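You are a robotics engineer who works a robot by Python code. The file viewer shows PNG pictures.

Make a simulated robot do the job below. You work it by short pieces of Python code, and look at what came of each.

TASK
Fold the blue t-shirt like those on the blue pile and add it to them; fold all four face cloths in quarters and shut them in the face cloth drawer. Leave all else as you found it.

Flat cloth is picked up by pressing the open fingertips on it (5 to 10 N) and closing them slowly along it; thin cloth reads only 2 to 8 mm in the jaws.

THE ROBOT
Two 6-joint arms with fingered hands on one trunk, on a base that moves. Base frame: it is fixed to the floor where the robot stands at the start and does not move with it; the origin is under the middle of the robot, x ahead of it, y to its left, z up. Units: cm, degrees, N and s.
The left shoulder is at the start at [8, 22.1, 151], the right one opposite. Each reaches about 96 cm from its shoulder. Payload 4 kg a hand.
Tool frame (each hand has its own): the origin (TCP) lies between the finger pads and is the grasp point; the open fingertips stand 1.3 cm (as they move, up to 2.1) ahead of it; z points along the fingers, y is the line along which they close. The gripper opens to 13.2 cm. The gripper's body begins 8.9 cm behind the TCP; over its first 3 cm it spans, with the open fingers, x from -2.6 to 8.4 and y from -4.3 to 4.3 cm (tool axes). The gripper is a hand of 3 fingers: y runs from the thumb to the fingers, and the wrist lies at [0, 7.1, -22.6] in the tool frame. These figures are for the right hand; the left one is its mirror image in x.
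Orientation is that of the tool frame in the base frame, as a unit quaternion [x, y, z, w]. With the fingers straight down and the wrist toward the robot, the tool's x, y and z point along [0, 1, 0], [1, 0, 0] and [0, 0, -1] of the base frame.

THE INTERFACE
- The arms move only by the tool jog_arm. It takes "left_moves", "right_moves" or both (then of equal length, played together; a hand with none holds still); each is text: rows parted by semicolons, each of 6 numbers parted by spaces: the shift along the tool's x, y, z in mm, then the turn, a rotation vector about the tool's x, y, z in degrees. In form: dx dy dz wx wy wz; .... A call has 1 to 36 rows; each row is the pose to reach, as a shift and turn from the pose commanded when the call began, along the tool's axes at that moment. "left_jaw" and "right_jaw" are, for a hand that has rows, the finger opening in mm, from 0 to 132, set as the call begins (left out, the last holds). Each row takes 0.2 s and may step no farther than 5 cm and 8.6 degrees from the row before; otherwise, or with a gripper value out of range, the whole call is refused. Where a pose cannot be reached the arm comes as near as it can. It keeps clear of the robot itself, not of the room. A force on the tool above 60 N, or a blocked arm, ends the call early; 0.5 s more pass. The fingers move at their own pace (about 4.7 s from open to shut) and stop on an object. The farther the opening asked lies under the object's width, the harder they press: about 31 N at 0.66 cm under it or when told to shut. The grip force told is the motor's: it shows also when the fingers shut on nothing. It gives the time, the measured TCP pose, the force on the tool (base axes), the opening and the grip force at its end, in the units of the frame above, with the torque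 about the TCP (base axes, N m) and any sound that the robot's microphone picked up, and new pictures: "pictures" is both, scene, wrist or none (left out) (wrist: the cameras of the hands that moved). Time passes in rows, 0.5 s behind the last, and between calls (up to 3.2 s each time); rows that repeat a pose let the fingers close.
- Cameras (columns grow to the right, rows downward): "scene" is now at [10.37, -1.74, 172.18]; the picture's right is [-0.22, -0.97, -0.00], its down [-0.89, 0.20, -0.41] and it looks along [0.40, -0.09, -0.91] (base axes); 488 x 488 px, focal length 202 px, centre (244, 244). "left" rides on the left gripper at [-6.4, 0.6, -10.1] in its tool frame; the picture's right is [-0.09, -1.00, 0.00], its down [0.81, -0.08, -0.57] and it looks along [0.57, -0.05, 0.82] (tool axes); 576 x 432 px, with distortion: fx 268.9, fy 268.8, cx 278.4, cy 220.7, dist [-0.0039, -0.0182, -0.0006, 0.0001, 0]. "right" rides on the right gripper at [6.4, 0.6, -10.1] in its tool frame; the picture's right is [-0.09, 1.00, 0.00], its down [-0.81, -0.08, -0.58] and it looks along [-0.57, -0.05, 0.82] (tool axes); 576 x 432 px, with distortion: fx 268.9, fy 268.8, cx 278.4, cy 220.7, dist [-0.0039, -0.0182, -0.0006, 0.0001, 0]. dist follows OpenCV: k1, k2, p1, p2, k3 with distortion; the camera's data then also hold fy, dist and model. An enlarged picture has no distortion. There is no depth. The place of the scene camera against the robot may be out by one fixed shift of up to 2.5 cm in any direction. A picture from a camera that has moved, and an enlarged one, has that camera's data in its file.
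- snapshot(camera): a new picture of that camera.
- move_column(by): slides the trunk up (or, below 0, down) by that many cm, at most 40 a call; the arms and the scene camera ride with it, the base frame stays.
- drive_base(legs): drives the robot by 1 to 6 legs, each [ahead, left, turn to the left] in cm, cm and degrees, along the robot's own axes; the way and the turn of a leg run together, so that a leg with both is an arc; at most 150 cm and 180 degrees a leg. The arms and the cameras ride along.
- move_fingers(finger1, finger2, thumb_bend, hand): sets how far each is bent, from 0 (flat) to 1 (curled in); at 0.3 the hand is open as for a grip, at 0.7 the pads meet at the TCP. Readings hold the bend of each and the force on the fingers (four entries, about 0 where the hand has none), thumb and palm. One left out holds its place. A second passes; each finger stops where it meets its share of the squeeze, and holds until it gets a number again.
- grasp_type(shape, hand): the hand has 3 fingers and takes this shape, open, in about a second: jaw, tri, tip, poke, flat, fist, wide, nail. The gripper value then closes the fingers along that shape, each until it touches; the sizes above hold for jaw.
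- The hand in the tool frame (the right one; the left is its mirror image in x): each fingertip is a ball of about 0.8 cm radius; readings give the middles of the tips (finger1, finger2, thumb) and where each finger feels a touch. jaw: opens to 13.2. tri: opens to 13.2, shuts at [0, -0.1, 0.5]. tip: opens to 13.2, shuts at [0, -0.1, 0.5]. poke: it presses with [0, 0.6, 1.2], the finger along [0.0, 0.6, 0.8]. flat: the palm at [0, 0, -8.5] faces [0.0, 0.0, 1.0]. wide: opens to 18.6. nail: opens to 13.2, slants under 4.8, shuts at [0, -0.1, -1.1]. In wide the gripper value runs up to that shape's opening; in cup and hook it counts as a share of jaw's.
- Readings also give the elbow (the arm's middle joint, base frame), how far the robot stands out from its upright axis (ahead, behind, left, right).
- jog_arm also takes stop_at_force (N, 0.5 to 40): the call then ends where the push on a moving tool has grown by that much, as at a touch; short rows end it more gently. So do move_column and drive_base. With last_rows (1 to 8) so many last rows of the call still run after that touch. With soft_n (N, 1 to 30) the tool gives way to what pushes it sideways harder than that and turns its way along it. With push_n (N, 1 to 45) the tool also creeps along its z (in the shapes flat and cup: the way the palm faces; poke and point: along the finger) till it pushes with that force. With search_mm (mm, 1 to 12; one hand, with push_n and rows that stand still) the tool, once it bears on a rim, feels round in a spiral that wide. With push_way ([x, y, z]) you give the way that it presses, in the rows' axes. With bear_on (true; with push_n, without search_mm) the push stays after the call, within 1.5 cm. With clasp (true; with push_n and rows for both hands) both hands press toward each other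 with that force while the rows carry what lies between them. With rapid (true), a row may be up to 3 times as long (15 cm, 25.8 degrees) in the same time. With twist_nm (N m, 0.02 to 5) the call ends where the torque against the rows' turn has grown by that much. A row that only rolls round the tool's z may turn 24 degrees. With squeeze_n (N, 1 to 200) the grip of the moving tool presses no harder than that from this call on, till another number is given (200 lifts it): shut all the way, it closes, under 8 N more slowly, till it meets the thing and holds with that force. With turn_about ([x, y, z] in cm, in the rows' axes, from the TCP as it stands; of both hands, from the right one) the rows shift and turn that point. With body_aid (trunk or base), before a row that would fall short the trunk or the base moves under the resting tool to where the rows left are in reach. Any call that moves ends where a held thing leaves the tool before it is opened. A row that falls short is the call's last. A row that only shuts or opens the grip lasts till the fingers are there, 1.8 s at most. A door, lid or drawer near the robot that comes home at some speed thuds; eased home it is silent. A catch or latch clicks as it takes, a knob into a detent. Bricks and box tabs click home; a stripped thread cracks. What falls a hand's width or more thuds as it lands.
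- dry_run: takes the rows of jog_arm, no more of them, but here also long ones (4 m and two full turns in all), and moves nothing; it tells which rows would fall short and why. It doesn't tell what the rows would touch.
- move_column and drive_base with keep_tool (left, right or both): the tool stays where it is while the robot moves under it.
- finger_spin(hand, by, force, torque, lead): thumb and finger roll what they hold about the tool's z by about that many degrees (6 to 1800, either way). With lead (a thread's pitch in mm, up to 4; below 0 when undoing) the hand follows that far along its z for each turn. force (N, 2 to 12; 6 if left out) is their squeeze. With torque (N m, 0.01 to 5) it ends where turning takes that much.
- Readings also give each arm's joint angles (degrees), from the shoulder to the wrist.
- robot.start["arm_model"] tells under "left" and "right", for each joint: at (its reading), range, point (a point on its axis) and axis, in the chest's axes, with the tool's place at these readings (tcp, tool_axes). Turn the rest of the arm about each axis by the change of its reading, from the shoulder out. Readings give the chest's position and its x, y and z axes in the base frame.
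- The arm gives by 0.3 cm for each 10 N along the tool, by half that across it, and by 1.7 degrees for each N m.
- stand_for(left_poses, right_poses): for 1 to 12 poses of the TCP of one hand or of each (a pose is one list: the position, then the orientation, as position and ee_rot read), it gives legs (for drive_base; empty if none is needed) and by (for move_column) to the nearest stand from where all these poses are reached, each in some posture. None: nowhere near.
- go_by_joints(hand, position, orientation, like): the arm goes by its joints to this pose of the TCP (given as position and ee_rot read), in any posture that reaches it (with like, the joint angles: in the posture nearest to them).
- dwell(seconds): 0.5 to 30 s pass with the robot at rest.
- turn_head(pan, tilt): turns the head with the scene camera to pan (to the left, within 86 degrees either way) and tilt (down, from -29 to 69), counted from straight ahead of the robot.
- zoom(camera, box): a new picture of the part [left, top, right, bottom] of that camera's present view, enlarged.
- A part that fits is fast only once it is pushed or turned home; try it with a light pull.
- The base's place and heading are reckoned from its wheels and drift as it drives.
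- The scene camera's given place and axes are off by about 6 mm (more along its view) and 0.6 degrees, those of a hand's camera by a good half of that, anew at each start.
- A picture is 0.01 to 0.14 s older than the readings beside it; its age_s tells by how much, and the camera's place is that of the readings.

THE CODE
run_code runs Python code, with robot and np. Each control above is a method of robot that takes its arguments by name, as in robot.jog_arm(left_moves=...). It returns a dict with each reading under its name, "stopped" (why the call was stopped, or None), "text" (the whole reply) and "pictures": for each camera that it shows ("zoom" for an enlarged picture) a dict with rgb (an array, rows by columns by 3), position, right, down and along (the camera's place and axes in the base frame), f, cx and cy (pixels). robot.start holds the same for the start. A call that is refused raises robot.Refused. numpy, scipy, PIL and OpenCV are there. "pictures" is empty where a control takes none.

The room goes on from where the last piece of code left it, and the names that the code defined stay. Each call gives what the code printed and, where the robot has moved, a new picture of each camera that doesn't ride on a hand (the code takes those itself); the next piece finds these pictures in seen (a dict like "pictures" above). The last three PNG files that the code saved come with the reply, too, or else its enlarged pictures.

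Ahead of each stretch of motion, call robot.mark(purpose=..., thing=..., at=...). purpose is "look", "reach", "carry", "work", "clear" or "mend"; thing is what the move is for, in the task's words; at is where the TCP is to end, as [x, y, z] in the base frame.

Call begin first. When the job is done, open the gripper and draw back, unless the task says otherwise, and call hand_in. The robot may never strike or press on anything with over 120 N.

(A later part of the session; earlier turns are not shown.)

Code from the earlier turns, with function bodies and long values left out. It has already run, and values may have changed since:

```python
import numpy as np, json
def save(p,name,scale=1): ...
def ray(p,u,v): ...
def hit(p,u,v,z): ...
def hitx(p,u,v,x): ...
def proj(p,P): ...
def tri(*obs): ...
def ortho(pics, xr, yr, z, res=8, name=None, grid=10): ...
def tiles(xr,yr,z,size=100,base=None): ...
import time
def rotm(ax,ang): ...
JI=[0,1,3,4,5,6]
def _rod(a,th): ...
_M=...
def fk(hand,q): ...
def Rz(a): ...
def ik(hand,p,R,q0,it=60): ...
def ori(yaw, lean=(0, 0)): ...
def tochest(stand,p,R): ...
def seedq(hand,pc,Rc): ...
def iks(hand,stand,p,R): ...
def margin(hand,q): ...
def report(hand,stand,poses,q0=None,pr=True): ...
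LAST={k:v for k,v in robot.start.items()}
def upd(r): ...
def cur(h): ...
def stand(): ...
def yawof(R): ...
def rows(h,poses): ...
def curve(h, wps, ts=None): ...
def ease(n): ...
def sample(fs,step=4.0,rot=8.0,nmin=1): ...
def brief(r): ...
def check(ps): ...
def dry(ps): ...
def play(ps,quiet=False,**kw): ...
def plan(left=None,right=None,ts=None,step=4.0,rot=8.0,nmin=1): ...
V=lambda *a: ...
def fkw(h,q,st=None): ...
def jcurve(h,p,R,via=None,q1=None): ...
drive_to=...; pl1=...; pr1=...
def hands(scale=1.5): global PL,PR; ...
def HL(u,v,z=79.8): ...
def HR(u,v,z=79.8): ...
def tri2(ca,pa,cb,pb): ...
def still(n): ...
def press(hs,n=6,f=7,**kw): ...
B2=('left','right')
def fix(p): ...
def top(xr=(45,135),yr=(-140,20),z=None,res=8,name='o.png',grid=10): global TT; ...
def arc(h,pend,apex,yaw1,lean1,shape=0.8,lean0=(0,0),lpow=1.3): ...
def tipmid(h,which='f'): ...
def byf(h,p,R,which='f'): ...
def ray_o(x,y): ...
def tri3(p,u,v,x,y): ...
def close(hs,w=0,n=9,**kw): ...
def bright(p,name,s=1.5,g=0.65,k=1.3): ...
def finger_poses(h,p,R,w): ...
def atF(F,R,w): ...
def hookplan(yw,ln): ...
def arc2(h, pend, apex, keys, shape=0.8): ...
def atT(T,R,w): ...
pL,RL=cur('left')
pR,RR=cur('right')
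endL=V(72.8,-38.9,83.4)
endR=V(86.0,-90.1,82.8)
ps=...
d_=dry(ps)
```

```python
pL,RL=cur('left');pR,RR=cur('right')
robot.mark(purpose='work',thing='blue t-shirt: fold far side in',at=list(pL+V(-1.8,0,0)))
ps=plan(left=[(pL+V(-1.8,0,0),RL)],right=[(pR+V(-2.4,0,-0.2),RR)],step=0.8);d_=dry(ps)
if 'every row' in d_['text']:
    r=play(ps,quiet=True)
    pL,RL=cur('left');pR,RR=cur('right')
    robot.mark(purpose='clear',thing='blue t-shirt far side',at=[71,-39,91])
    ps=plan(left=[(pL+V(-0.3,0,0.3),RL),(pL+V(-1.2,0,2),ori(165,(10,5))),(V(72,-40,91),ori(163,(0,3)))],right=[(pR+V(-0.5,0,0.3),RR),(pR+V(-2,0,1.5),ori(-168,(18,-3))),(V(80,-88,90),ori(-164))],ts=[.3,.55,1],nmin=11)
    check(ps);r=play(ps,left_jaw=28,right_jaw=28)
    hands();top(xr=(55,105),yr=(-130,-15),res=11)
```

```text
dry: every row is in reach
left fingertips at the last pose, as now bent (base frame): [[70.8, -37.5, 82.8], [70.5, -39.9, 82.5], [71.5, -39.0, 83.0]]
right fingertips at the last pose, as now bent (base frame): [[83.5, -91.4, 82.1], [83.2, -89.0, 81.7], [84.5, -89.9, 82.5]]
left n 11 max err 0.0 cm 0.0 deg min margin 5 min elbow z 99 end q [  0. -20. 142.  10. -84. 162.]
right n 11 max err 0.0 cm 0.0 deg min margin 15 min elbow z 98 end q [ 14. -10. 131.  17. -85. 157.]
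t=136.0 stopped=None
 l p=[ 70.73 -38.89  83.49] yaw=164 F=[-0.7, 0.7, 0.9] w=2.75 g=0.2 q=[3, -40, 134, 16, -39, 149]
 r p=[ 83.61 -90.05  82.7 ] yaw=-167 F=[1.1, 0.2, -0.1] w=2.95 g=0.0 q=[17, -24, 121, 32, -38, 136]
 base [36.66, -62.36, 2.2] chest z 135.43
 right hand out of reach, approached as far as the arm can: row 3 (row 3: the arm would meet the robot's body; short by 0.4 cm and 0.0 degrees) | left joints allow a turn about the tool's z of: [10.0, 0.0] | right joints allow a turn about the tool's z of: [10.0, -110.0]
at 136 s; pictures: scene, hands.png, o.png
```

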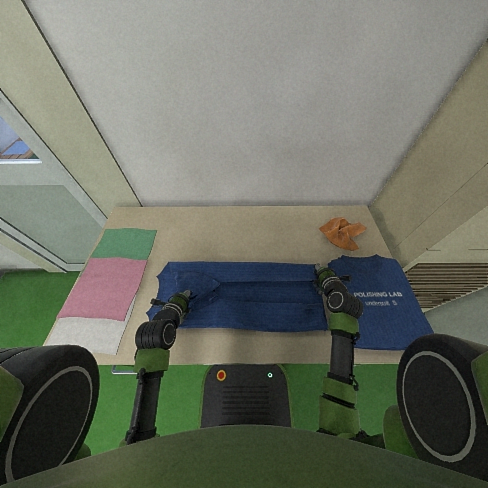

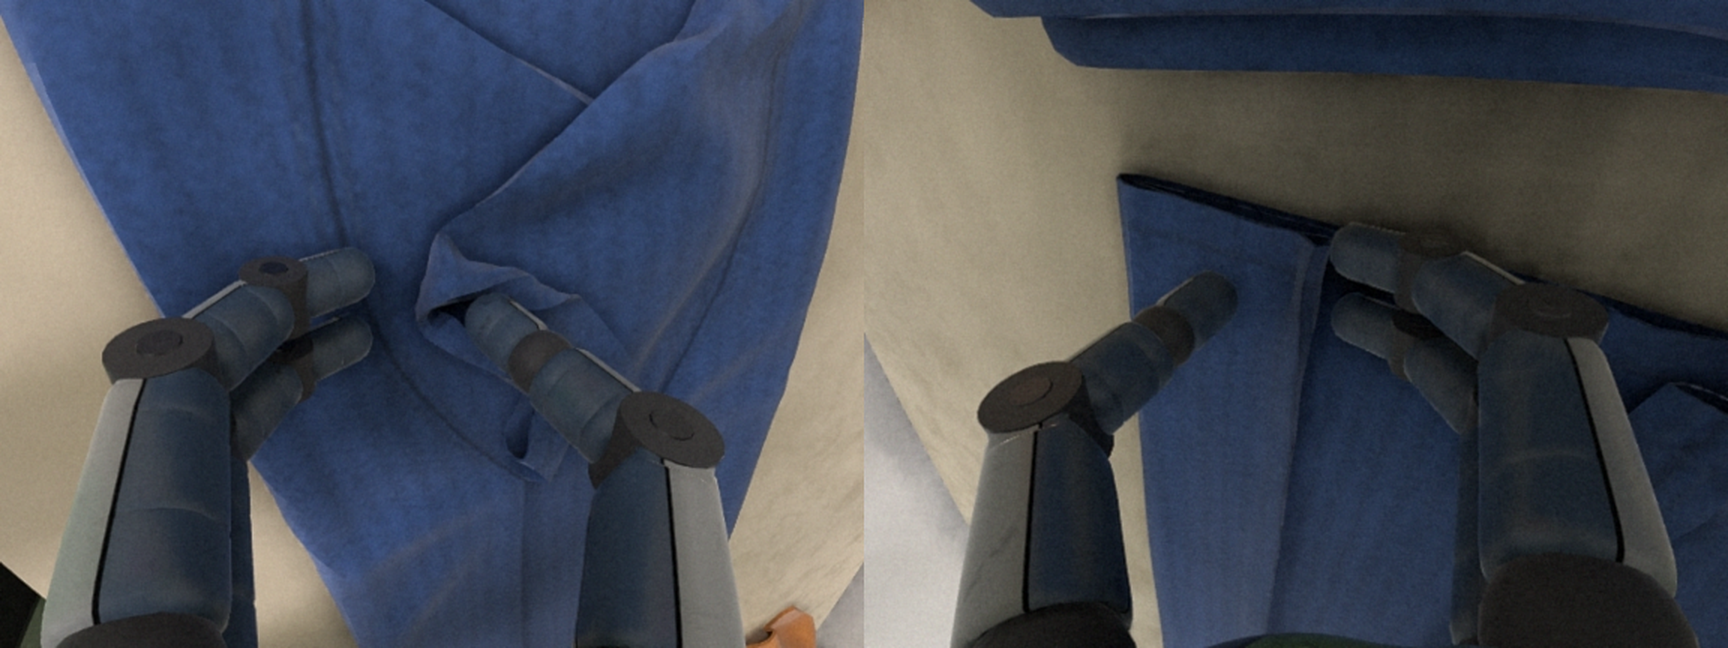

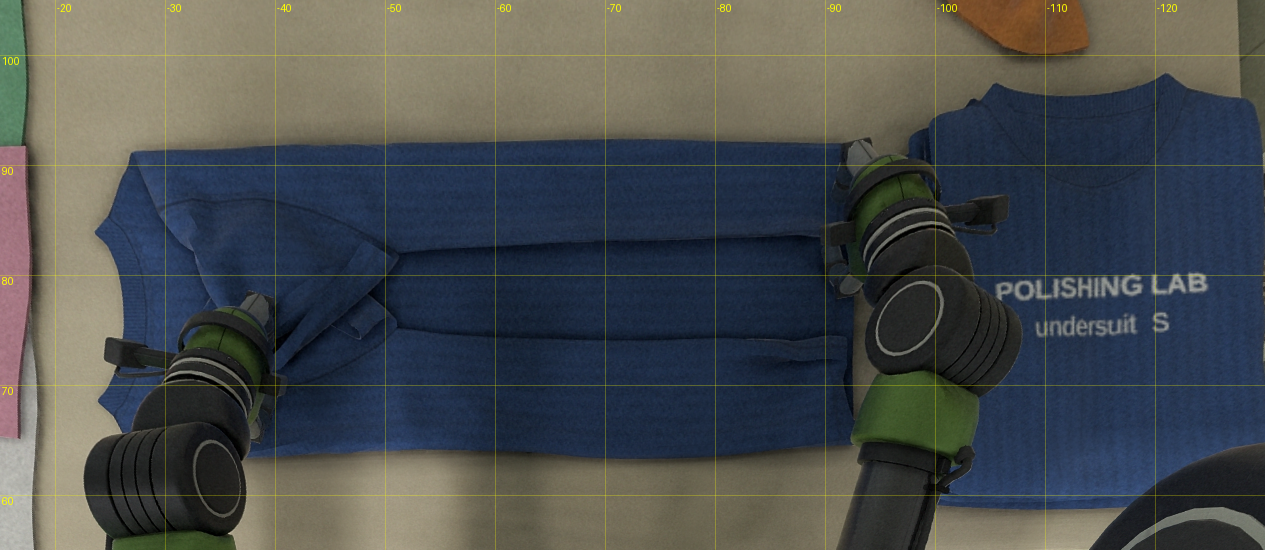

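```python
pR,RR=cur('right')
def toolpt(u,v,xt):
    o,d=ray(PR,(u-864)/1.5,v/1.5);o=RR.T@(o-pR);d=RR.T@d;return o+d*(xt-o[0])/d[0]
for nm,u,v,xt in [('f tip',1358,252,1.2),('f j1',1428,243,2.1),('f j1 out',1465,245,2.1),('f j2',1553,305,2.2),('f j2 out',1608,315,2.2),('t tip',1212,297,0),('t j1',1165,330,0.6),('t j2',1030,395,1.0),('t j2 out',977,412,1.0)]:
    print(nm,toolpt(u,v,xt))
print('hem',HR(1118,180,80.8),HR(1725,325,80.3))
print('pile bottom edge',HR(1080,67,80.8),HR(1725,92,80.8))
print('pile top edge',[HR(1000,17,z_) for z_ in (83,85)],[HR(1725,20,z_) for z_ in (83,85)])
save(robot.zoom(camera='right',box=[0,0,576,200])['pictures']['zoom'],'z.png',1.5)
```

```text
f tip [1.2  2.45 1.3 ]
f j1 [ 2.1   3.94 -0.48]
f j1 out [ 2.1   4.75 -0.78]
f j2 [ 2.2   5.21 -3.85]
f j2 out [ 2.2   5.92 -4.29]
t tip [ 0.  -2.3  1.4]
t j1 [ 0.6  -3.08 -1.26]
t j2 [ 1.   -5.26 -3.95]
t j2 out [ 1.   -6.2  -4.37]
hem [ 91.55 -92.18  80.8 ] [ 73.05 -92.29  80.3 ]
pile bottom edge [ 92.81 -95.66  80.8 ] [ 75.67 -96.95  80.8 ]
pile top edge [array([ 93.38, -96.78,  83.  ]), array([ 90.46, -96.6 ,  85.  ])] [array([ 76.81, -97.77,  83.  ]), array([ 77.41, -97.38,  85.  ])]
at 136 s; pictures: z.png
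```

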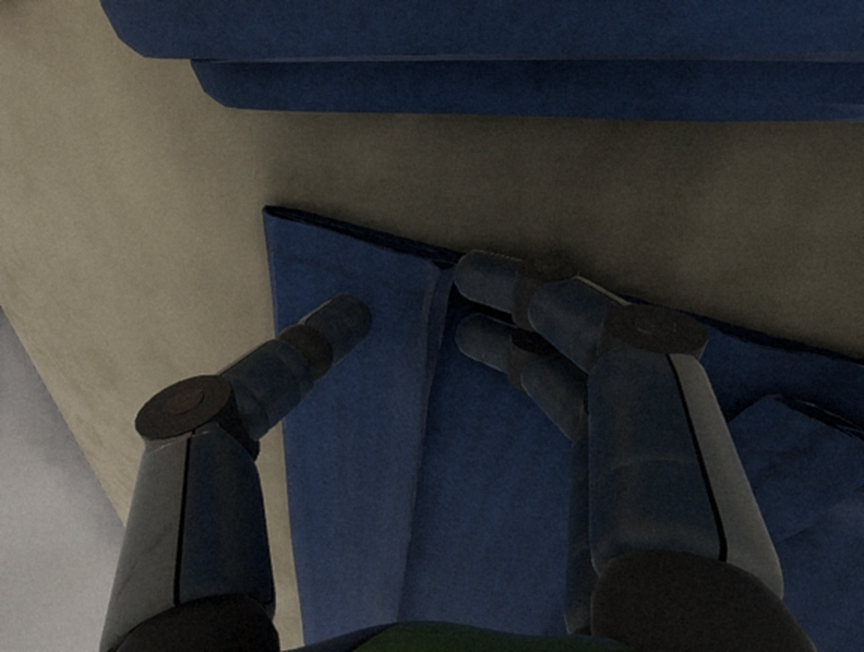

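```python
import itertools
def segd(a,b,c,d):
    u=b-a;v=d-c;w=a-c;A=u@u;B=u@v;C=v@v;D=u@w;E=v@w;den=A*C-B*B
    s=np.clip((B*E-C*D)/den,0,1) if den>1e-9 else 0.
    t=np.clip((B*s+E)/max(C,1e-9),0,1);s=np.clip((B*t-D)/max(A,1e-9),0,1)
    return np.linalg.norm(a+u*s-c-v*t)
def caps(h,q):
    p,R,pts,ax=fk(h,q);sx=1 if h=='right' else -1
    return [(pts[1],pts[3],7),(pts[3],pts[4],6),(pts[4],pts[5],4.5),(pts[5]-ax[5]*2.5,pts[5]+ax[5]*2.5,5),(pts[5],p+R@V(0,0,-12),4.5),(p+R@V(0,3,-5),p+R@V(0,-3,-5),3),(p+R@V(3*sx,0,-11),p+R@V(7*sx,0,-11),2)]
def clear2(ql,qr):
    return min(segd(a,b,c,d)-r1-r2 for a,b,r1 in caps('left',ql) for c,d,r2 in caps('right',qr))
def bodyclr(h,q):
    out=1e9
    for a,b,r in caps(h,q)[1:]:
        for t in (0,.5,1):
            P=a+(b-a)*t
            dx=max(P[0]-11,0,-22-P[0]);dy=max(abs(P[1])-13,0);out=min(out,np.hypot(dx,dy)-r)
    return out
def evalkeys(st,keys,pr=False):
    ql=qr=None;res=[]
    for kl,kr,shift in keys:
        s=(st[0]+shift[0],st[1]+shift[1],st[2]+(shift[2] if len(shift)>2 else 0),st[3]+(shift[3] if len(shift)>3 else 0));e=0;qs=[]
        for h,k_,q in(('left',kl,ql),('right',kr,qr)):
            pc,Rc=tochest(s,*k_)
            if q is None:
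                a=seedq(h,pc,Rc);az=a if h=='left' else -a
                rel=(yawof(Rc)-az+180)%360-180
                q=[a,20,0,60,0,-70,rel if h=='left' else -rel]
            q,e1,e2=ik(h,pc,Rc,q,it=30);e=max(e,e1+e2*.3);qs.append(q)
        ql,qr=qs
        res.append((e,min(margin('left',ql),margin('right',qr)),clear2(ql,qr),min(bodyclr('left',ql),bodyclr('right',qr))))
        if pr:print(np.round(kl[0]),np.round(ql[JI]),np.round(qr[JI]),np.round(res[-1],1))
    res=np.array(res);return res[:,0].max(),res[:,1].min(),res[:,2].min(),res[:,3].min()
def keys3(D,la,ra,le,re,yl=95,yr=-88):
    ym=-59.5
    return [((V(88.7,-90.6,82),ori(yl)),(V(67.5,-90.8,82),ori(yr)),(0,0)),
            ((V(88.5,ym-D/2,112-D/2+2),ori(yl,la)),(V(67.3,ym-D/2,112-D/2+2),ori(yr,ra)),(0,0)),
            ((V(88.3,-30.5,85),ori(yl,le)),(V(66.7,-30.5,85),ori(yr,re)),(0,D))]
out=[]
t0=time.time()
for hd,xr_,yr_,z_,D in itertools.product((-15,-30,-45),(24,30,36),(-66,-58,-50),(138,146),(14,22)):
    ev=evalkeys((xr_,yr_,hd,z_),keys3(D,(25,-15),(25,0),(0,-25),(10,-20)))
    out.append((ev,(hd,xr_,yr_,z_,D)))
print(time.time()-t0)
out.sort(key=lambda a:-(min(a[0][1]/2,a[0][2],a[0][3]+2)-5*a[0][0]))
for o in out[:14]:print(np.round(o[0],1),o[1])
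```

```text
2.0349035263061523
[ 0.   7.3 -0.  -2. ] (-45, 24, -50, 138, 22)
[ 0.   6.  -1.2 -1.4] (-30, 24, -58, 138, 22)
[ 0.   7.3 -2.3 -0.4] (-15, 24, -66, 138, 22)
[ 0.   1.6 -1.9 -4.3] (-30, 30, -58, 138, 22)
[ 0.  12.2 -1.9 -4.4] (-30, 30, -58, 146, 22)
[ 0.   2.9 -0.4 -4.6] (-45, 30, -50, 138, 22)
[ 0.  13.4 -0.2 -4.7] (-45, 30, -50, 146, 22)
[ 0.   8.5 -2.4 -5.2] (-30, 36, -58, 146, 22)
[ 0.   8.6 -0.6 -5.4] (-45, 36, -50, 146, 22)
[ 0.   5.  -3.3 -3.1] (-15, 30, -66, 138, 22)
[ 0.  15.3 -3.9 -3.2] (-15, 30, -66, 146, 22)
[ 0.  11.1 -4.3 -3.4] (-45, 24, -58, 138, 22)
[ 0.   5.4 -4.3 -3.4] (-45, 24, -50, 138, 14)
[ 0.   8.1 -4.5 -5.7] (-15, 36, -66, 146, 22)
at 136 s; pictures: none, as the robot has not moved
```

```python
def keysv(v):
    hd,xr_,yr_,z_,D,lax,lay,rax,ray_,lex,ley,rex,rey,yl,yr=v
    ym=-59.5;za=112.5-D/2+1.5
    k0=((V(88.7,-90.6,82),ori(yl)),(V(67.5,-90.8,82),ori(yr)),(0,0))
    k1=((V(88.5,ym-D/2,za),ori(yl,(lax,lay))),(V(67.3,ym-D/2,za),ori(yr,(rax,ray_))),(0,0))
    k2=((V(88.3,-30.5,85),ori(yl,(lex,ley))),(V(66.7,-30.5,85),ori(yr,(rex,rey))),(0,D))
    k15=((V(88.4,(ym+D/2-30.5)/2,(za+85)/2+1),ori(yl,((lax+lex)/2,(lay+ley)/2))),(V(67,(ym+D/2-30.5)/2,(za+85)/2+1),ori(yr,((rax+rex)/2,(ray_+rey)/2))),(0,D))
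    return (xr_,yr_,hd,z_),[k0,k1,k15,k2]
def reachm(st,keys):
    m=1e9
    for kl,kr,sh in keys:
        s=(st[0]+sh[0],st[1]+sh[1],st[2],st[3])
        for h,k_ in(('left',kl),('right',kr)):
            pc,Rc=tochest(s,*k_);m=min(m,72-np.linalg.norm(pc+Rc@V(0,7.1,-22.6)-_M[h]['P'][1]))
    return m
def cost(v):
    st,keys=keysv(v);e,m,c,b=evalkeys(st,keys)
    return 5*e-min(m/2.5,c,b,reachm(st,keys)*1.5,4)+0.06*v[4]+0.004*(abs(v[5])+abs(v[7])+2*abs(v[9])+2*abs(v[11]))+0.02*max(0,v[10]+22)+0.02*max(0,v[12]+22)
lo=V(-60,10,-75,130,10,-10,-45,-10,-45,-10,-35,-10,-35,80,-105);hi=V(0,36,-35,152,24,45,45,45,45,25,5,25,5,115,-75)
rng=np.random.default_rng(0)
def es(cost,x0,lo,hi,gens=40,n=40):
    mu=np.array(x0,float);sg=(hi-lo)*0.2;best=(cost(mu),mu.copy())
    for g in range(gens):
        X=np.clip(mu+sg*rng.standard_normal((n,len(mu))),lo,hi);X[0]=best[1];c=np.array([cost(x) for x in X]);i=np.argsort(c)[:n//5]
        if c[i[0]]<best[0]:best=(c[i[0]],X[i[0]].copy())
        sg=0.75*sg+0.25*np.sqrt(((X[i]-mu)**2).mean(0));mu=X[i].mean(0)
    return best
t0=time.time()
b=es(cost,[-35,22,-55,138,20,25,-15,25,0,0,-25,10,-20,95,-88],lo,hi)
print(time.time()-t0,b[0],np.round(b[1]));st,keys=keysv(b[1]);print(evalkeys(st,keys,pr=True),reachm(st,keys))
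```

```text
32.458428621292114 -2.2705305732190246 [ -43.   18.  -51.  130.   22.    1.  -10.    6.   32.    3.  -33.   -4.
   -8.  115. -102.]
[ 89. -91.  82.] [ -1.  47.  45.  17. -55. 153.] [ -19.   42.   54.   40. -102.   85.] [ 0.  12.7  7.9 17.2]
[ 88. -70. 103.] [ 19.  35. 103.  33. -97. 156.] [ -27.   38.   85.   77. -103.  121.] [ 0.  11.8  8.1 14.2]
[ 88. -40.  95.] [ 34.  20. 106.  50. -88. 143.] [ -42.   35.   85.   52. -101.  122.] [ 0.  13.9  6.3  9. ]
[ 88. -30.  85.] [ 50.  12.  94.  69. -84. 120.] [-59.  38.  68.  28. -91. 123.] [ 0.  23.8  4.2  4.3]
(np.float64(0.012080711044101067), np.float64(11.842377819565016), np.float64(4.189339281262617), np.float64(4.296656752633499)) 2.877386849133586
at 136 s; pictures: none, as the robot has not moved
```

```python
print('other table foot',hit(pl1,293/1.5,462/1.5,0),hit(pr1,822/1.5,120/1.5,0))
def viastand(stT,p,R):
    # world pose now that equals pose (p,R) once the robot stands at stT
    pc,Rc=tochest(stT,p,R);s=stand();Q=Rz(s[2]);return Q@pc+V(s[0],s[1],s[3]),Q@Rc
ST3=(18.5,-51,-43,130.5)
aL=viastand(ST3,V(87,-88.5,90),ori(115));aR=viastand(ST3,V(66.5,-88.5,90),ori(-102))
pL,RL=cur('left');pR,RR=cur('right')
print(aL[0],yawof(aL[1]),aR[0],yawof(aR[1]))
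ps=plan(left=[(pL+V(0.8,0,2.5),RL),(pL+V(8,0,9),ori(163,(8,0))),aL],right=[(pR+V(0.3,0.3,2.5),ori(-165,(20,-3))),(pR+V(3,5,9),ori(-140,(10,3))),aR],ts=[.13,.33,1],step=4,rot=8)
check(ps);d_=dry(ps)
```

```text
other table foot [ -50.29 -101.55    0.  ] [-51.68 -47.66   0.  ]
[111.59 -40.3   94.93] 160.20000000000002 [ 97.14 -54.84  94.93] -56.8
left n 19 max err 0.0 cm 0.0 deg min margin 7 min elbow z 98 end q [ -0.  42.  67.  15. -72. 158.]
right n 19 max err 0.0 cm 0.0 deg min margin 3 min elbow z 98 end q [ -21.   40.   70.   43. -112.   96.]
dry: every row is in reach
left fingertips at the last pose, as now bent (base frame): [[109.9, -38.5, 94.5], [109.1, -40.7, 94.4], [113.7, -41.1, 94.6]]
right fingertips at the last pose, as now bent (base frame): [[99.4, -56.0, 94.4], [97.4, -57.3, 94.4], [95.9, -52.9, 94.5]]
at 136 s; pictures: scene
```

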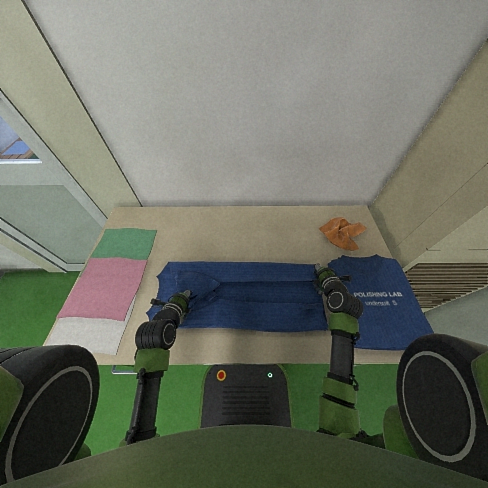

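```python
robot.mark(purpose='reach',thing='blue t-shirt hem corners',at=[87,-88.5,90])
r=play(ps,left_jaw=30,right_jaw=30)
if not r['stopped']:
    r=drive_to(18.5,-51,-43)
    r=upd(robot.move_column(by=-5));brief(r)
    r=upd(robot.turn_head(pan=22,tilt=48))
    hands();top(xr=(55,105),yr=(-130,-15),res=11)
```

```text
t=140.3 stopped=None
 l p=[111.64 -40.34  94.91] yaw=160 F=[-0.4, -0.9, 0.3] w=2.92 g=0.1 q=[0, 40, 70, 15, -73, 158]
 r p=[ 97.17 -54.72  94.91] yaw=-57 F=[-0.2, -0.3, 0.2] w=3.1 g=0.1 q=[-21, 40, 72, 43, -112, 96]
 base [36.66, -62.36, 2.2] chest z 135.43
 left joints allow a turn about the tool's z of: [80.0, -10.0] | right joints allow a turn about the tool's z of: [80.0, 0.0]
t=143.2 stopped=None
 l p=[ 88.17 -87.28  94.94] yaw=116 F=[-0.4, 0.3, 0.3] w=2.92 g=0.2 q=[0, 41, 70, 15, -73, 158]
 r p=[ 67.64 -87.58  94.95] yaw=-101 F=[0.0, 0.1, 0.2] w=3.1 g=0.0 q=[-21, 40, 72, 43, -112, 96]
 base [19.08, -51.0, -42.4] chest z 135.43
t=144.6 stopped=None
 l p=[ 88.11 -87.27  89.95] yaw=116 F=[-0.4, -0.5, 0.1] w=2.92 g=0.1 q=[0, 40, 70, 15, -73, 158]
 r p=[ 67.65 -87.57  89.98] yaw=-101 F=[0.3, 0.2, -0.1] w=3.1 g=0.1 q=[-21, 40, 72, 43, -112, 96]
 base [19.08, -51.0, -42.4] chest z 130.44
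at 146 s; pictures: scene, hands.png, o.png
```

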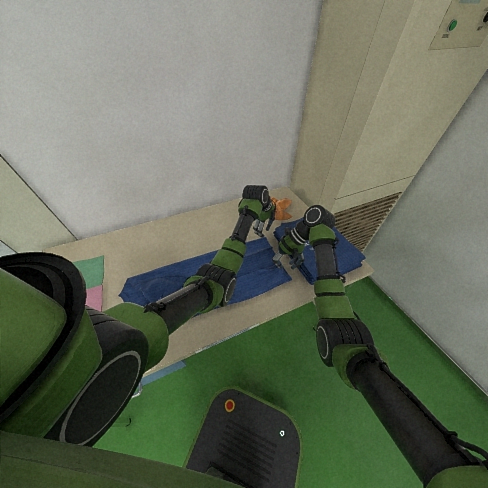

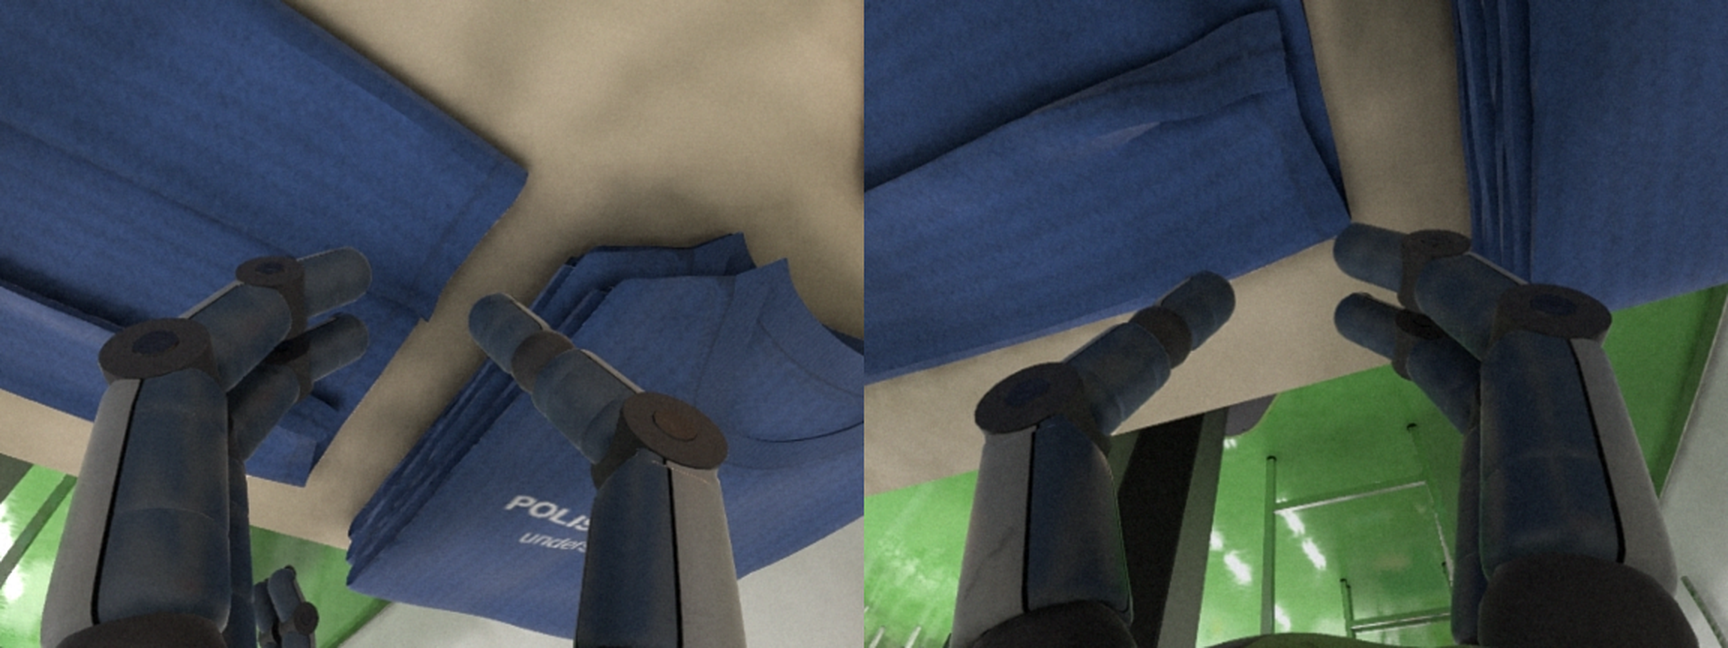

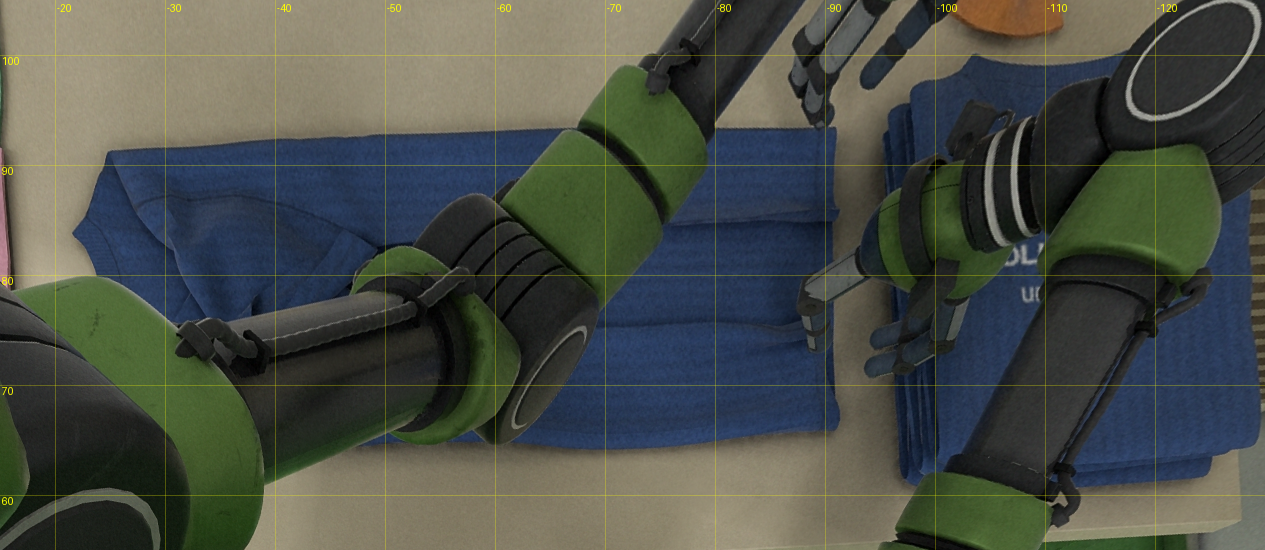

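```python
cF=HL(528,175,80.9);cN=HR(1352,218,80.9)
print('far corner',cF,'flap end',HL(430,320,80.8),'far side',HL(285,0,80.9))
print('near corner',cN,'near side',HR(1130,312,80.9),HR(864,385,80.9),'hem base',HR(1303,0,80.3),'flap hem',HR(1290,95,80.9))
print('tri near',tri((PR,(1352-864)/1.5,218/1.5),(PL,305/1.5,485/1.5)))
print('pile edge',HL(570,262,81),HL(350,530,81),HR(1455,0,81),HR(1470,230,81),'top',HL(612,290,85),HR(1530,0,85.5),HR(1530,280,85.5))
print(LAST['left_elbow'],LAST['right_elbow'])
```

```text
far corner [ 92.33 -90.54  80.9 ] flap end [ 83.27 -90.96  80.8 ] far side [ 92.58 -78.79  80.9 ]
near corner [ 66.43 -90.81  80.9 ] near side [ 64.6  -77.85  80.9 ] [ 64.49 -57.88  80.9 ] hem base [ 75.15 -90.66  80.3 ] flap hem [ 72.26 -89.32  80.9 ]
tri near (array([ 66.85, -90.53,  82.11]), [0.2, 0.2])
pile edge [ 90.12 -95.15  81.  ] [ 60.89 -96.68  81.  ] [ 73.59 -96.03  81.  ] [ 64.26 -96.26  81.  ] top [ 90.85 -95.19  85.  ] [ 73.1  -96.56  85.5 ] [ 63.67 -96.95  85.5 ]
[59.9, -58.3, 104.4] [34.9, -82.4, 103.9]
at 146 s; pictures: none, as the robot has not moved
```

```python
w=29
RL=ori(112,(-1,4));RR=ori(-100,(1,6))
a=atT((90.4,-91.25,81.7),RL,w);b=atF((68.5,-91.4,81.7),RR,w)
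print(a[0],b[0],finger_poses('left',*a,w),finger_poses('right',*b,w))
ps=plan(left=[(a[0]+V(0,0.6,2.5),RL),a],right=[(b[0]+V(0,0.6,2.5),RR),b],step=2.5);check(ps)
robot.mark(purpose='reach',thing='blue t-shirt hem corners',at=list(a[0]))
r=play(ps,quiet=True)
r=press(B2,6,7)
hands()
```

```text
[ 89.53 -89.1   82.27] [ 68.89 -89.2   82.44] [array([ 87.5, -87.4,  81.9]), array([ 89.8, -86.5,  81.9]), array([ 90.4, -91.2,  81.7])] [array([ 69.7, -91.6,  81.7]), array([ 67.3, -91.2,  81.7]), array([ 69.3, -86.9,  82.3])]
left n 5 max err 0.0 cm 0.0 deg min margin 15 min elbow z 105 end q [ -1.  48.  44.  16. -59. 150.]
right n 5 max err 0.0 cm 0.0 deg min margin 4 min elbow z 104 end q [ -18.   43.   51.   46. -103.   83.]
t=149.0 stopped=None
 l p=[ 89.48 -89.11  81.77] yaw=112 F=[0.1, 1.6, 3.1] w=2.92 g=0.1 q=[0, 48, 44, 17, -59, 150]
 r p=[ 68.91 -89.16  81.63] yaw=-100 F=[-2.3, -0.5, 8.2] w=3.12 g=0.0 q=[-18, 42, 51, 45, -102, 82]
 base [19.08, -51.0, -42.4] chest z 130.45
 left joints allow a turn about the tool's z of: [30.0, -10.0] | right joints allow a turn about the tool's z of: [90.0, -40.0]
at 149 s; pictures: scene, hands.png
```

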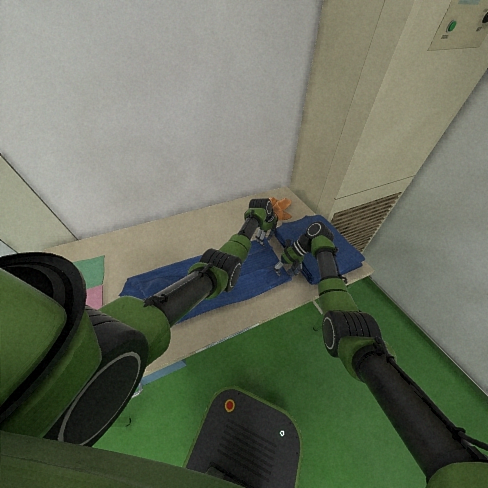

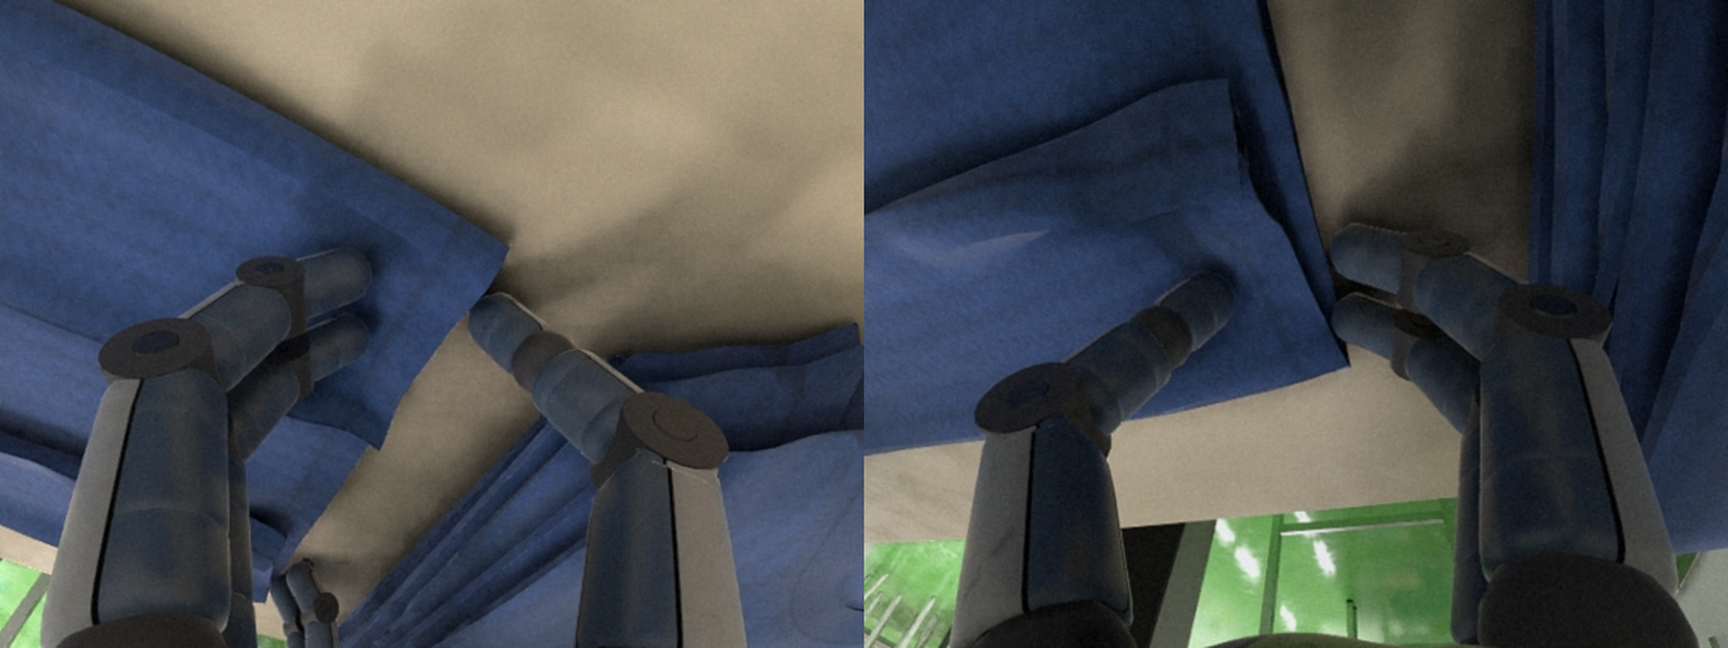

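```python
r=press(B2,4,7)
r=press(B2,9,7,left_jaw=0,right_jaw=0,squeeze_n=15)
hands()
```

```text
t=150.4 stopped=None
 l p=[ 89.51 -89.12  81.67] yaw=112 F=[-0.3, -0.1, 6.2] w=3.05 g=0.0 q=[0, 48, 43, 17, -58, 150]
 r p=[ 68.94 -89.14  81.68] yaw=-100 F=[-0.6, 1.0, 5.4] w=3.2 g=0.0 q=[-18, 43, 51, 45, -102, 82]
 base [19.08, -51.0, -42.4] chest z 130.44
 left joints allow a turn about the tool's z of: [30.0, -10.0] | right joints allow a turn about the tool's z of: [90.0, -40.0]
t=154.7 stopped=None
 l p=[ 89.49 -89.11  81.76] yaw=112 F=[-0.7, 0.1, 6.4] w=0.0 g=15.2 q=[-1, 48, 43, 16, -59, 150]
 r p=[ 68.99 -89.16  81.47] yaw=-100 F=[-0.2, -0.2, 6.6] w=0.15 g=14.7 q=[-18, 43, 50, 46, -102, 82]
 base [19.08, -51.0, -42.4] chest z 130.44
 left joints allow a turn about the tool's z of: [30.0, -10.0] | right joints allow a turn about the tool's z of: [90.0, -40.0]
at 155 s; pictures: scene, hands.png
```

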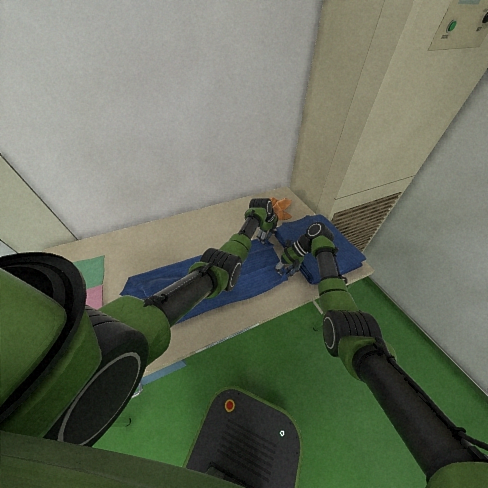

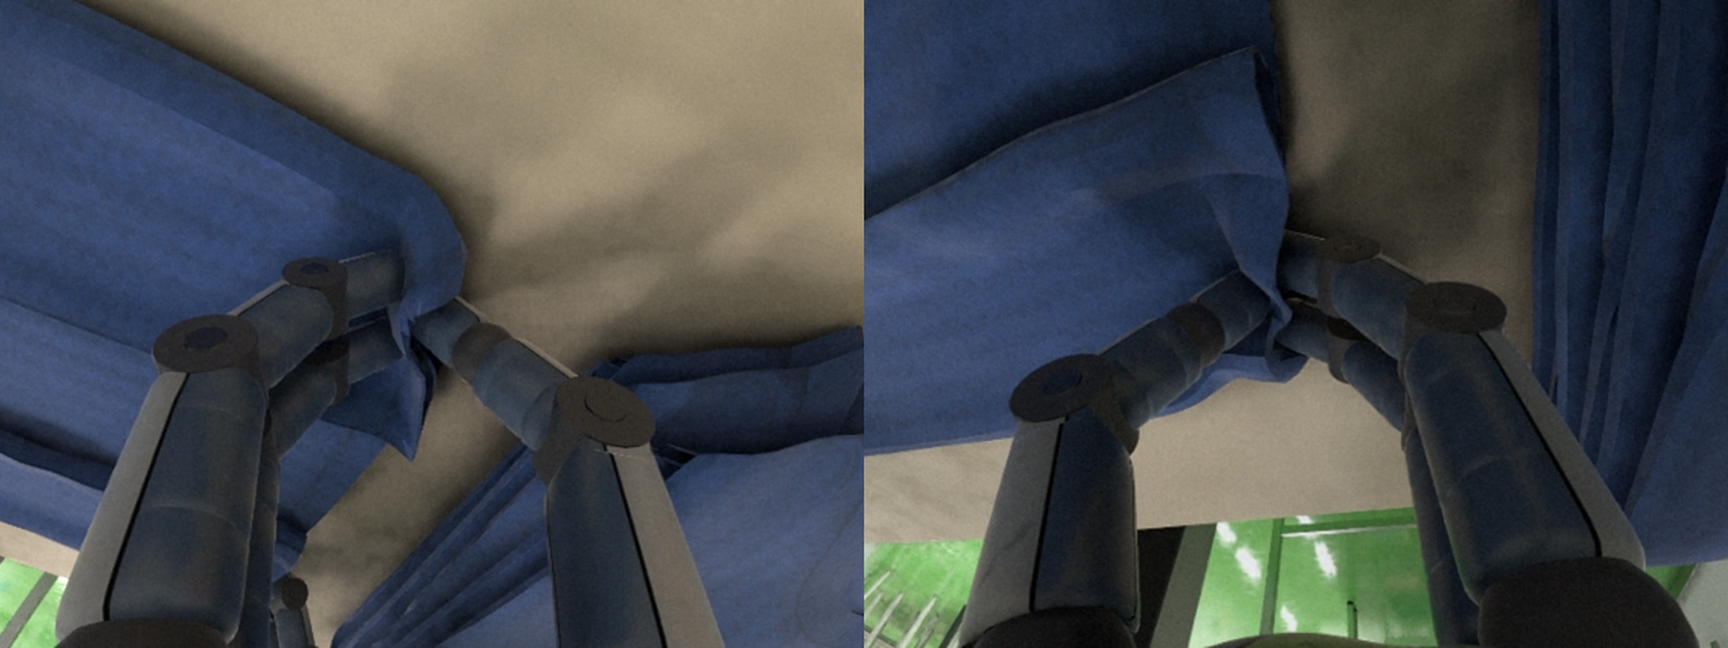

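```python
pL,RL=cur('left');pR,RR=cur('right')
robot.mark(purpose='work',thing='blue t-shirt: fold hem up to the collar',at=[88.2,-30,85.5])
ps=plan(left=[(pL+V(0,1.2,3),RL),(V(89.2,-82,95),ori(113,(2,-4))),(V(88.9,-69.5,104.5),ori(115,(4,-10)))],
        right=[(pR+V(0,1.2,3.2),ori(-100,(2,9))),(V(68.6,-82,95),ori(-101,(5,22))),(V(68.3,-69.5,104.5),ori(-102,(8,32)))],ts=[.14,.55,1],step=2.5,rot=6)
check(ps);d_=dry(ps)
if 'every row' in d_['text']:
    r=play(ps);hands();top(xr=(55,105),yr=(-130,-15),res=11)
```

```text
left n 17 max err 0.0 cm 0.0 deg min margin 17 min elbow z 101 end q [ 19.  34. 107.  32. -97. 155.]
right n 17 max err 0.0 cm 0.1 deg min margin 5 min elbow z 103 end q [ -27.   37.   88.   77. -102.  122.]
dry: every row is in reach
left fingertips at the last pose, as now bent (base frame): [[89.5, -67.9, 103.3], [87.3, -68.9, 103.5], [89.1, -69.9, 103.8]]
right fingertips at the last pose, as now bent (base frame): [[69.6, -69.5, 103.6], [67.2, -69.1, 103.6], [68.6, -68.2, 104.5]]
t=159.4 stopped=None
 l p=[ 88.86 -69.27 104.13] yaw=115 F=[-0.9, 0.1, 0.4] w=0.0 g=15.3 q=[19, 33, 108, 32, -97, 155]
 r p=[ 68.42 -69.37 104.05] yaw=-102 F=[0.4, 0.4, -0.4] w=0.1 g=15.1 q=[-28, 37, 88, 77, -101, 122]
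 base [19.08, -51.0, -42.4] chest z 130.44
 left joints allow a turn about the tool's z of: [40.0, -20.0] | right joints allow a turn about the tool's z of: [50.0, -20.0]
at 160 s; pictures: scene, hands.png, o.png
```

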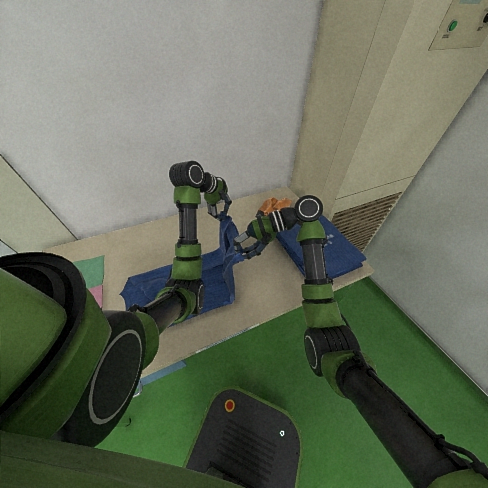

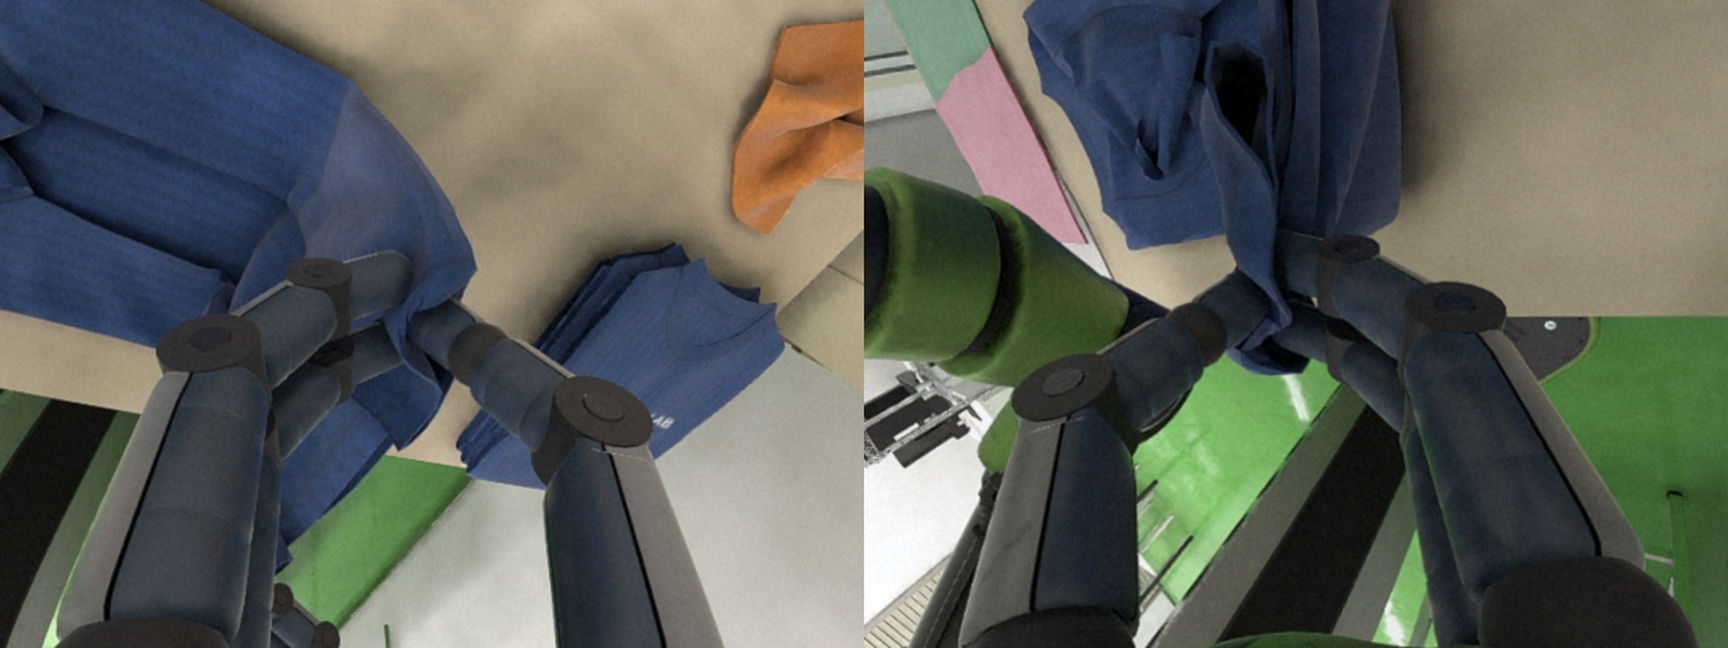

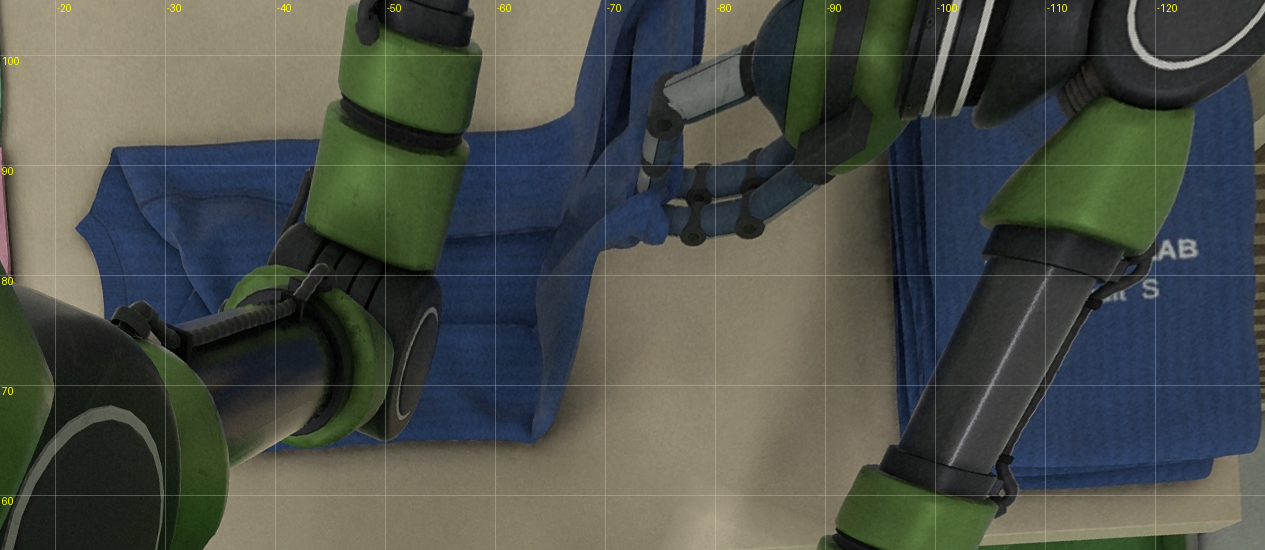

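```python
x0,y0,h0=LAST['robot x, y, heading']
r=drive_to(x0-0.5,y0+22.5,h0)
pL,RL=cur('left');pR,RR=cur('right')
endL=V(88.0,-30.5,86.3);endR=V(67.3,-30.8,86.0)
ps=plan(left=[((pL+endL)/2+V(0,0.5,1),ori(115,(3,-21))),(endL,ori(115,(2,-32)))],right=[((pR+endR)/2+V(0,0.5,1),ori(-102,(2,11))),(endR,ori(-102,(-4,-10)))],ts=[.5,1],step=2.2,rot=6)
check(ps);d_=dry(ps)
hands();top(xr=(55,105),yr=(-130,-15),res=11);
```

```text
t=162.1 stopped=None
 l p=[ 88.28 -47.02 104.12] yaw=115 F=[-1.0, 0.1, -0.3] w=0.0 g=15.0 q=[19, 33, 108, 32, -97, 155]
 r p=[ 67.84 -47.12 104.07] yaw=-102 F=[0.1, 0.1, -0.6] w=0.1 g=15.1 q=[-28, 37, 88, 77, -101, 123]
 base [18.42, -28.57, -42.0] chest z 130.44
left n 14 max err 0.0 cm 0.0 deg min margin 17 min elbow z 95 end q [ 48.  12.  97.  68. -85. 124.]
right n 14 max err 0.0 cm 0.0 deg min margin 13 min elbow z 102 end q [-58.  38.  68.  27. -93. 123.]
dry: every row is in reach
left fingertips at the last pose, as now bent (base frame): [[88.7, -29.5, 85.2], [86.5, -30.4, 85.7], [88.2, -30.9, 86.2]]
right fingertips at the last pose, as now bent (base frame): [[68.4, -31.2, 85.5], [66.1, -30.8, 85.7], [67.6, -29.6, 85.6]]
at 162 s; pictures: scene, hands.png, o.png
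```

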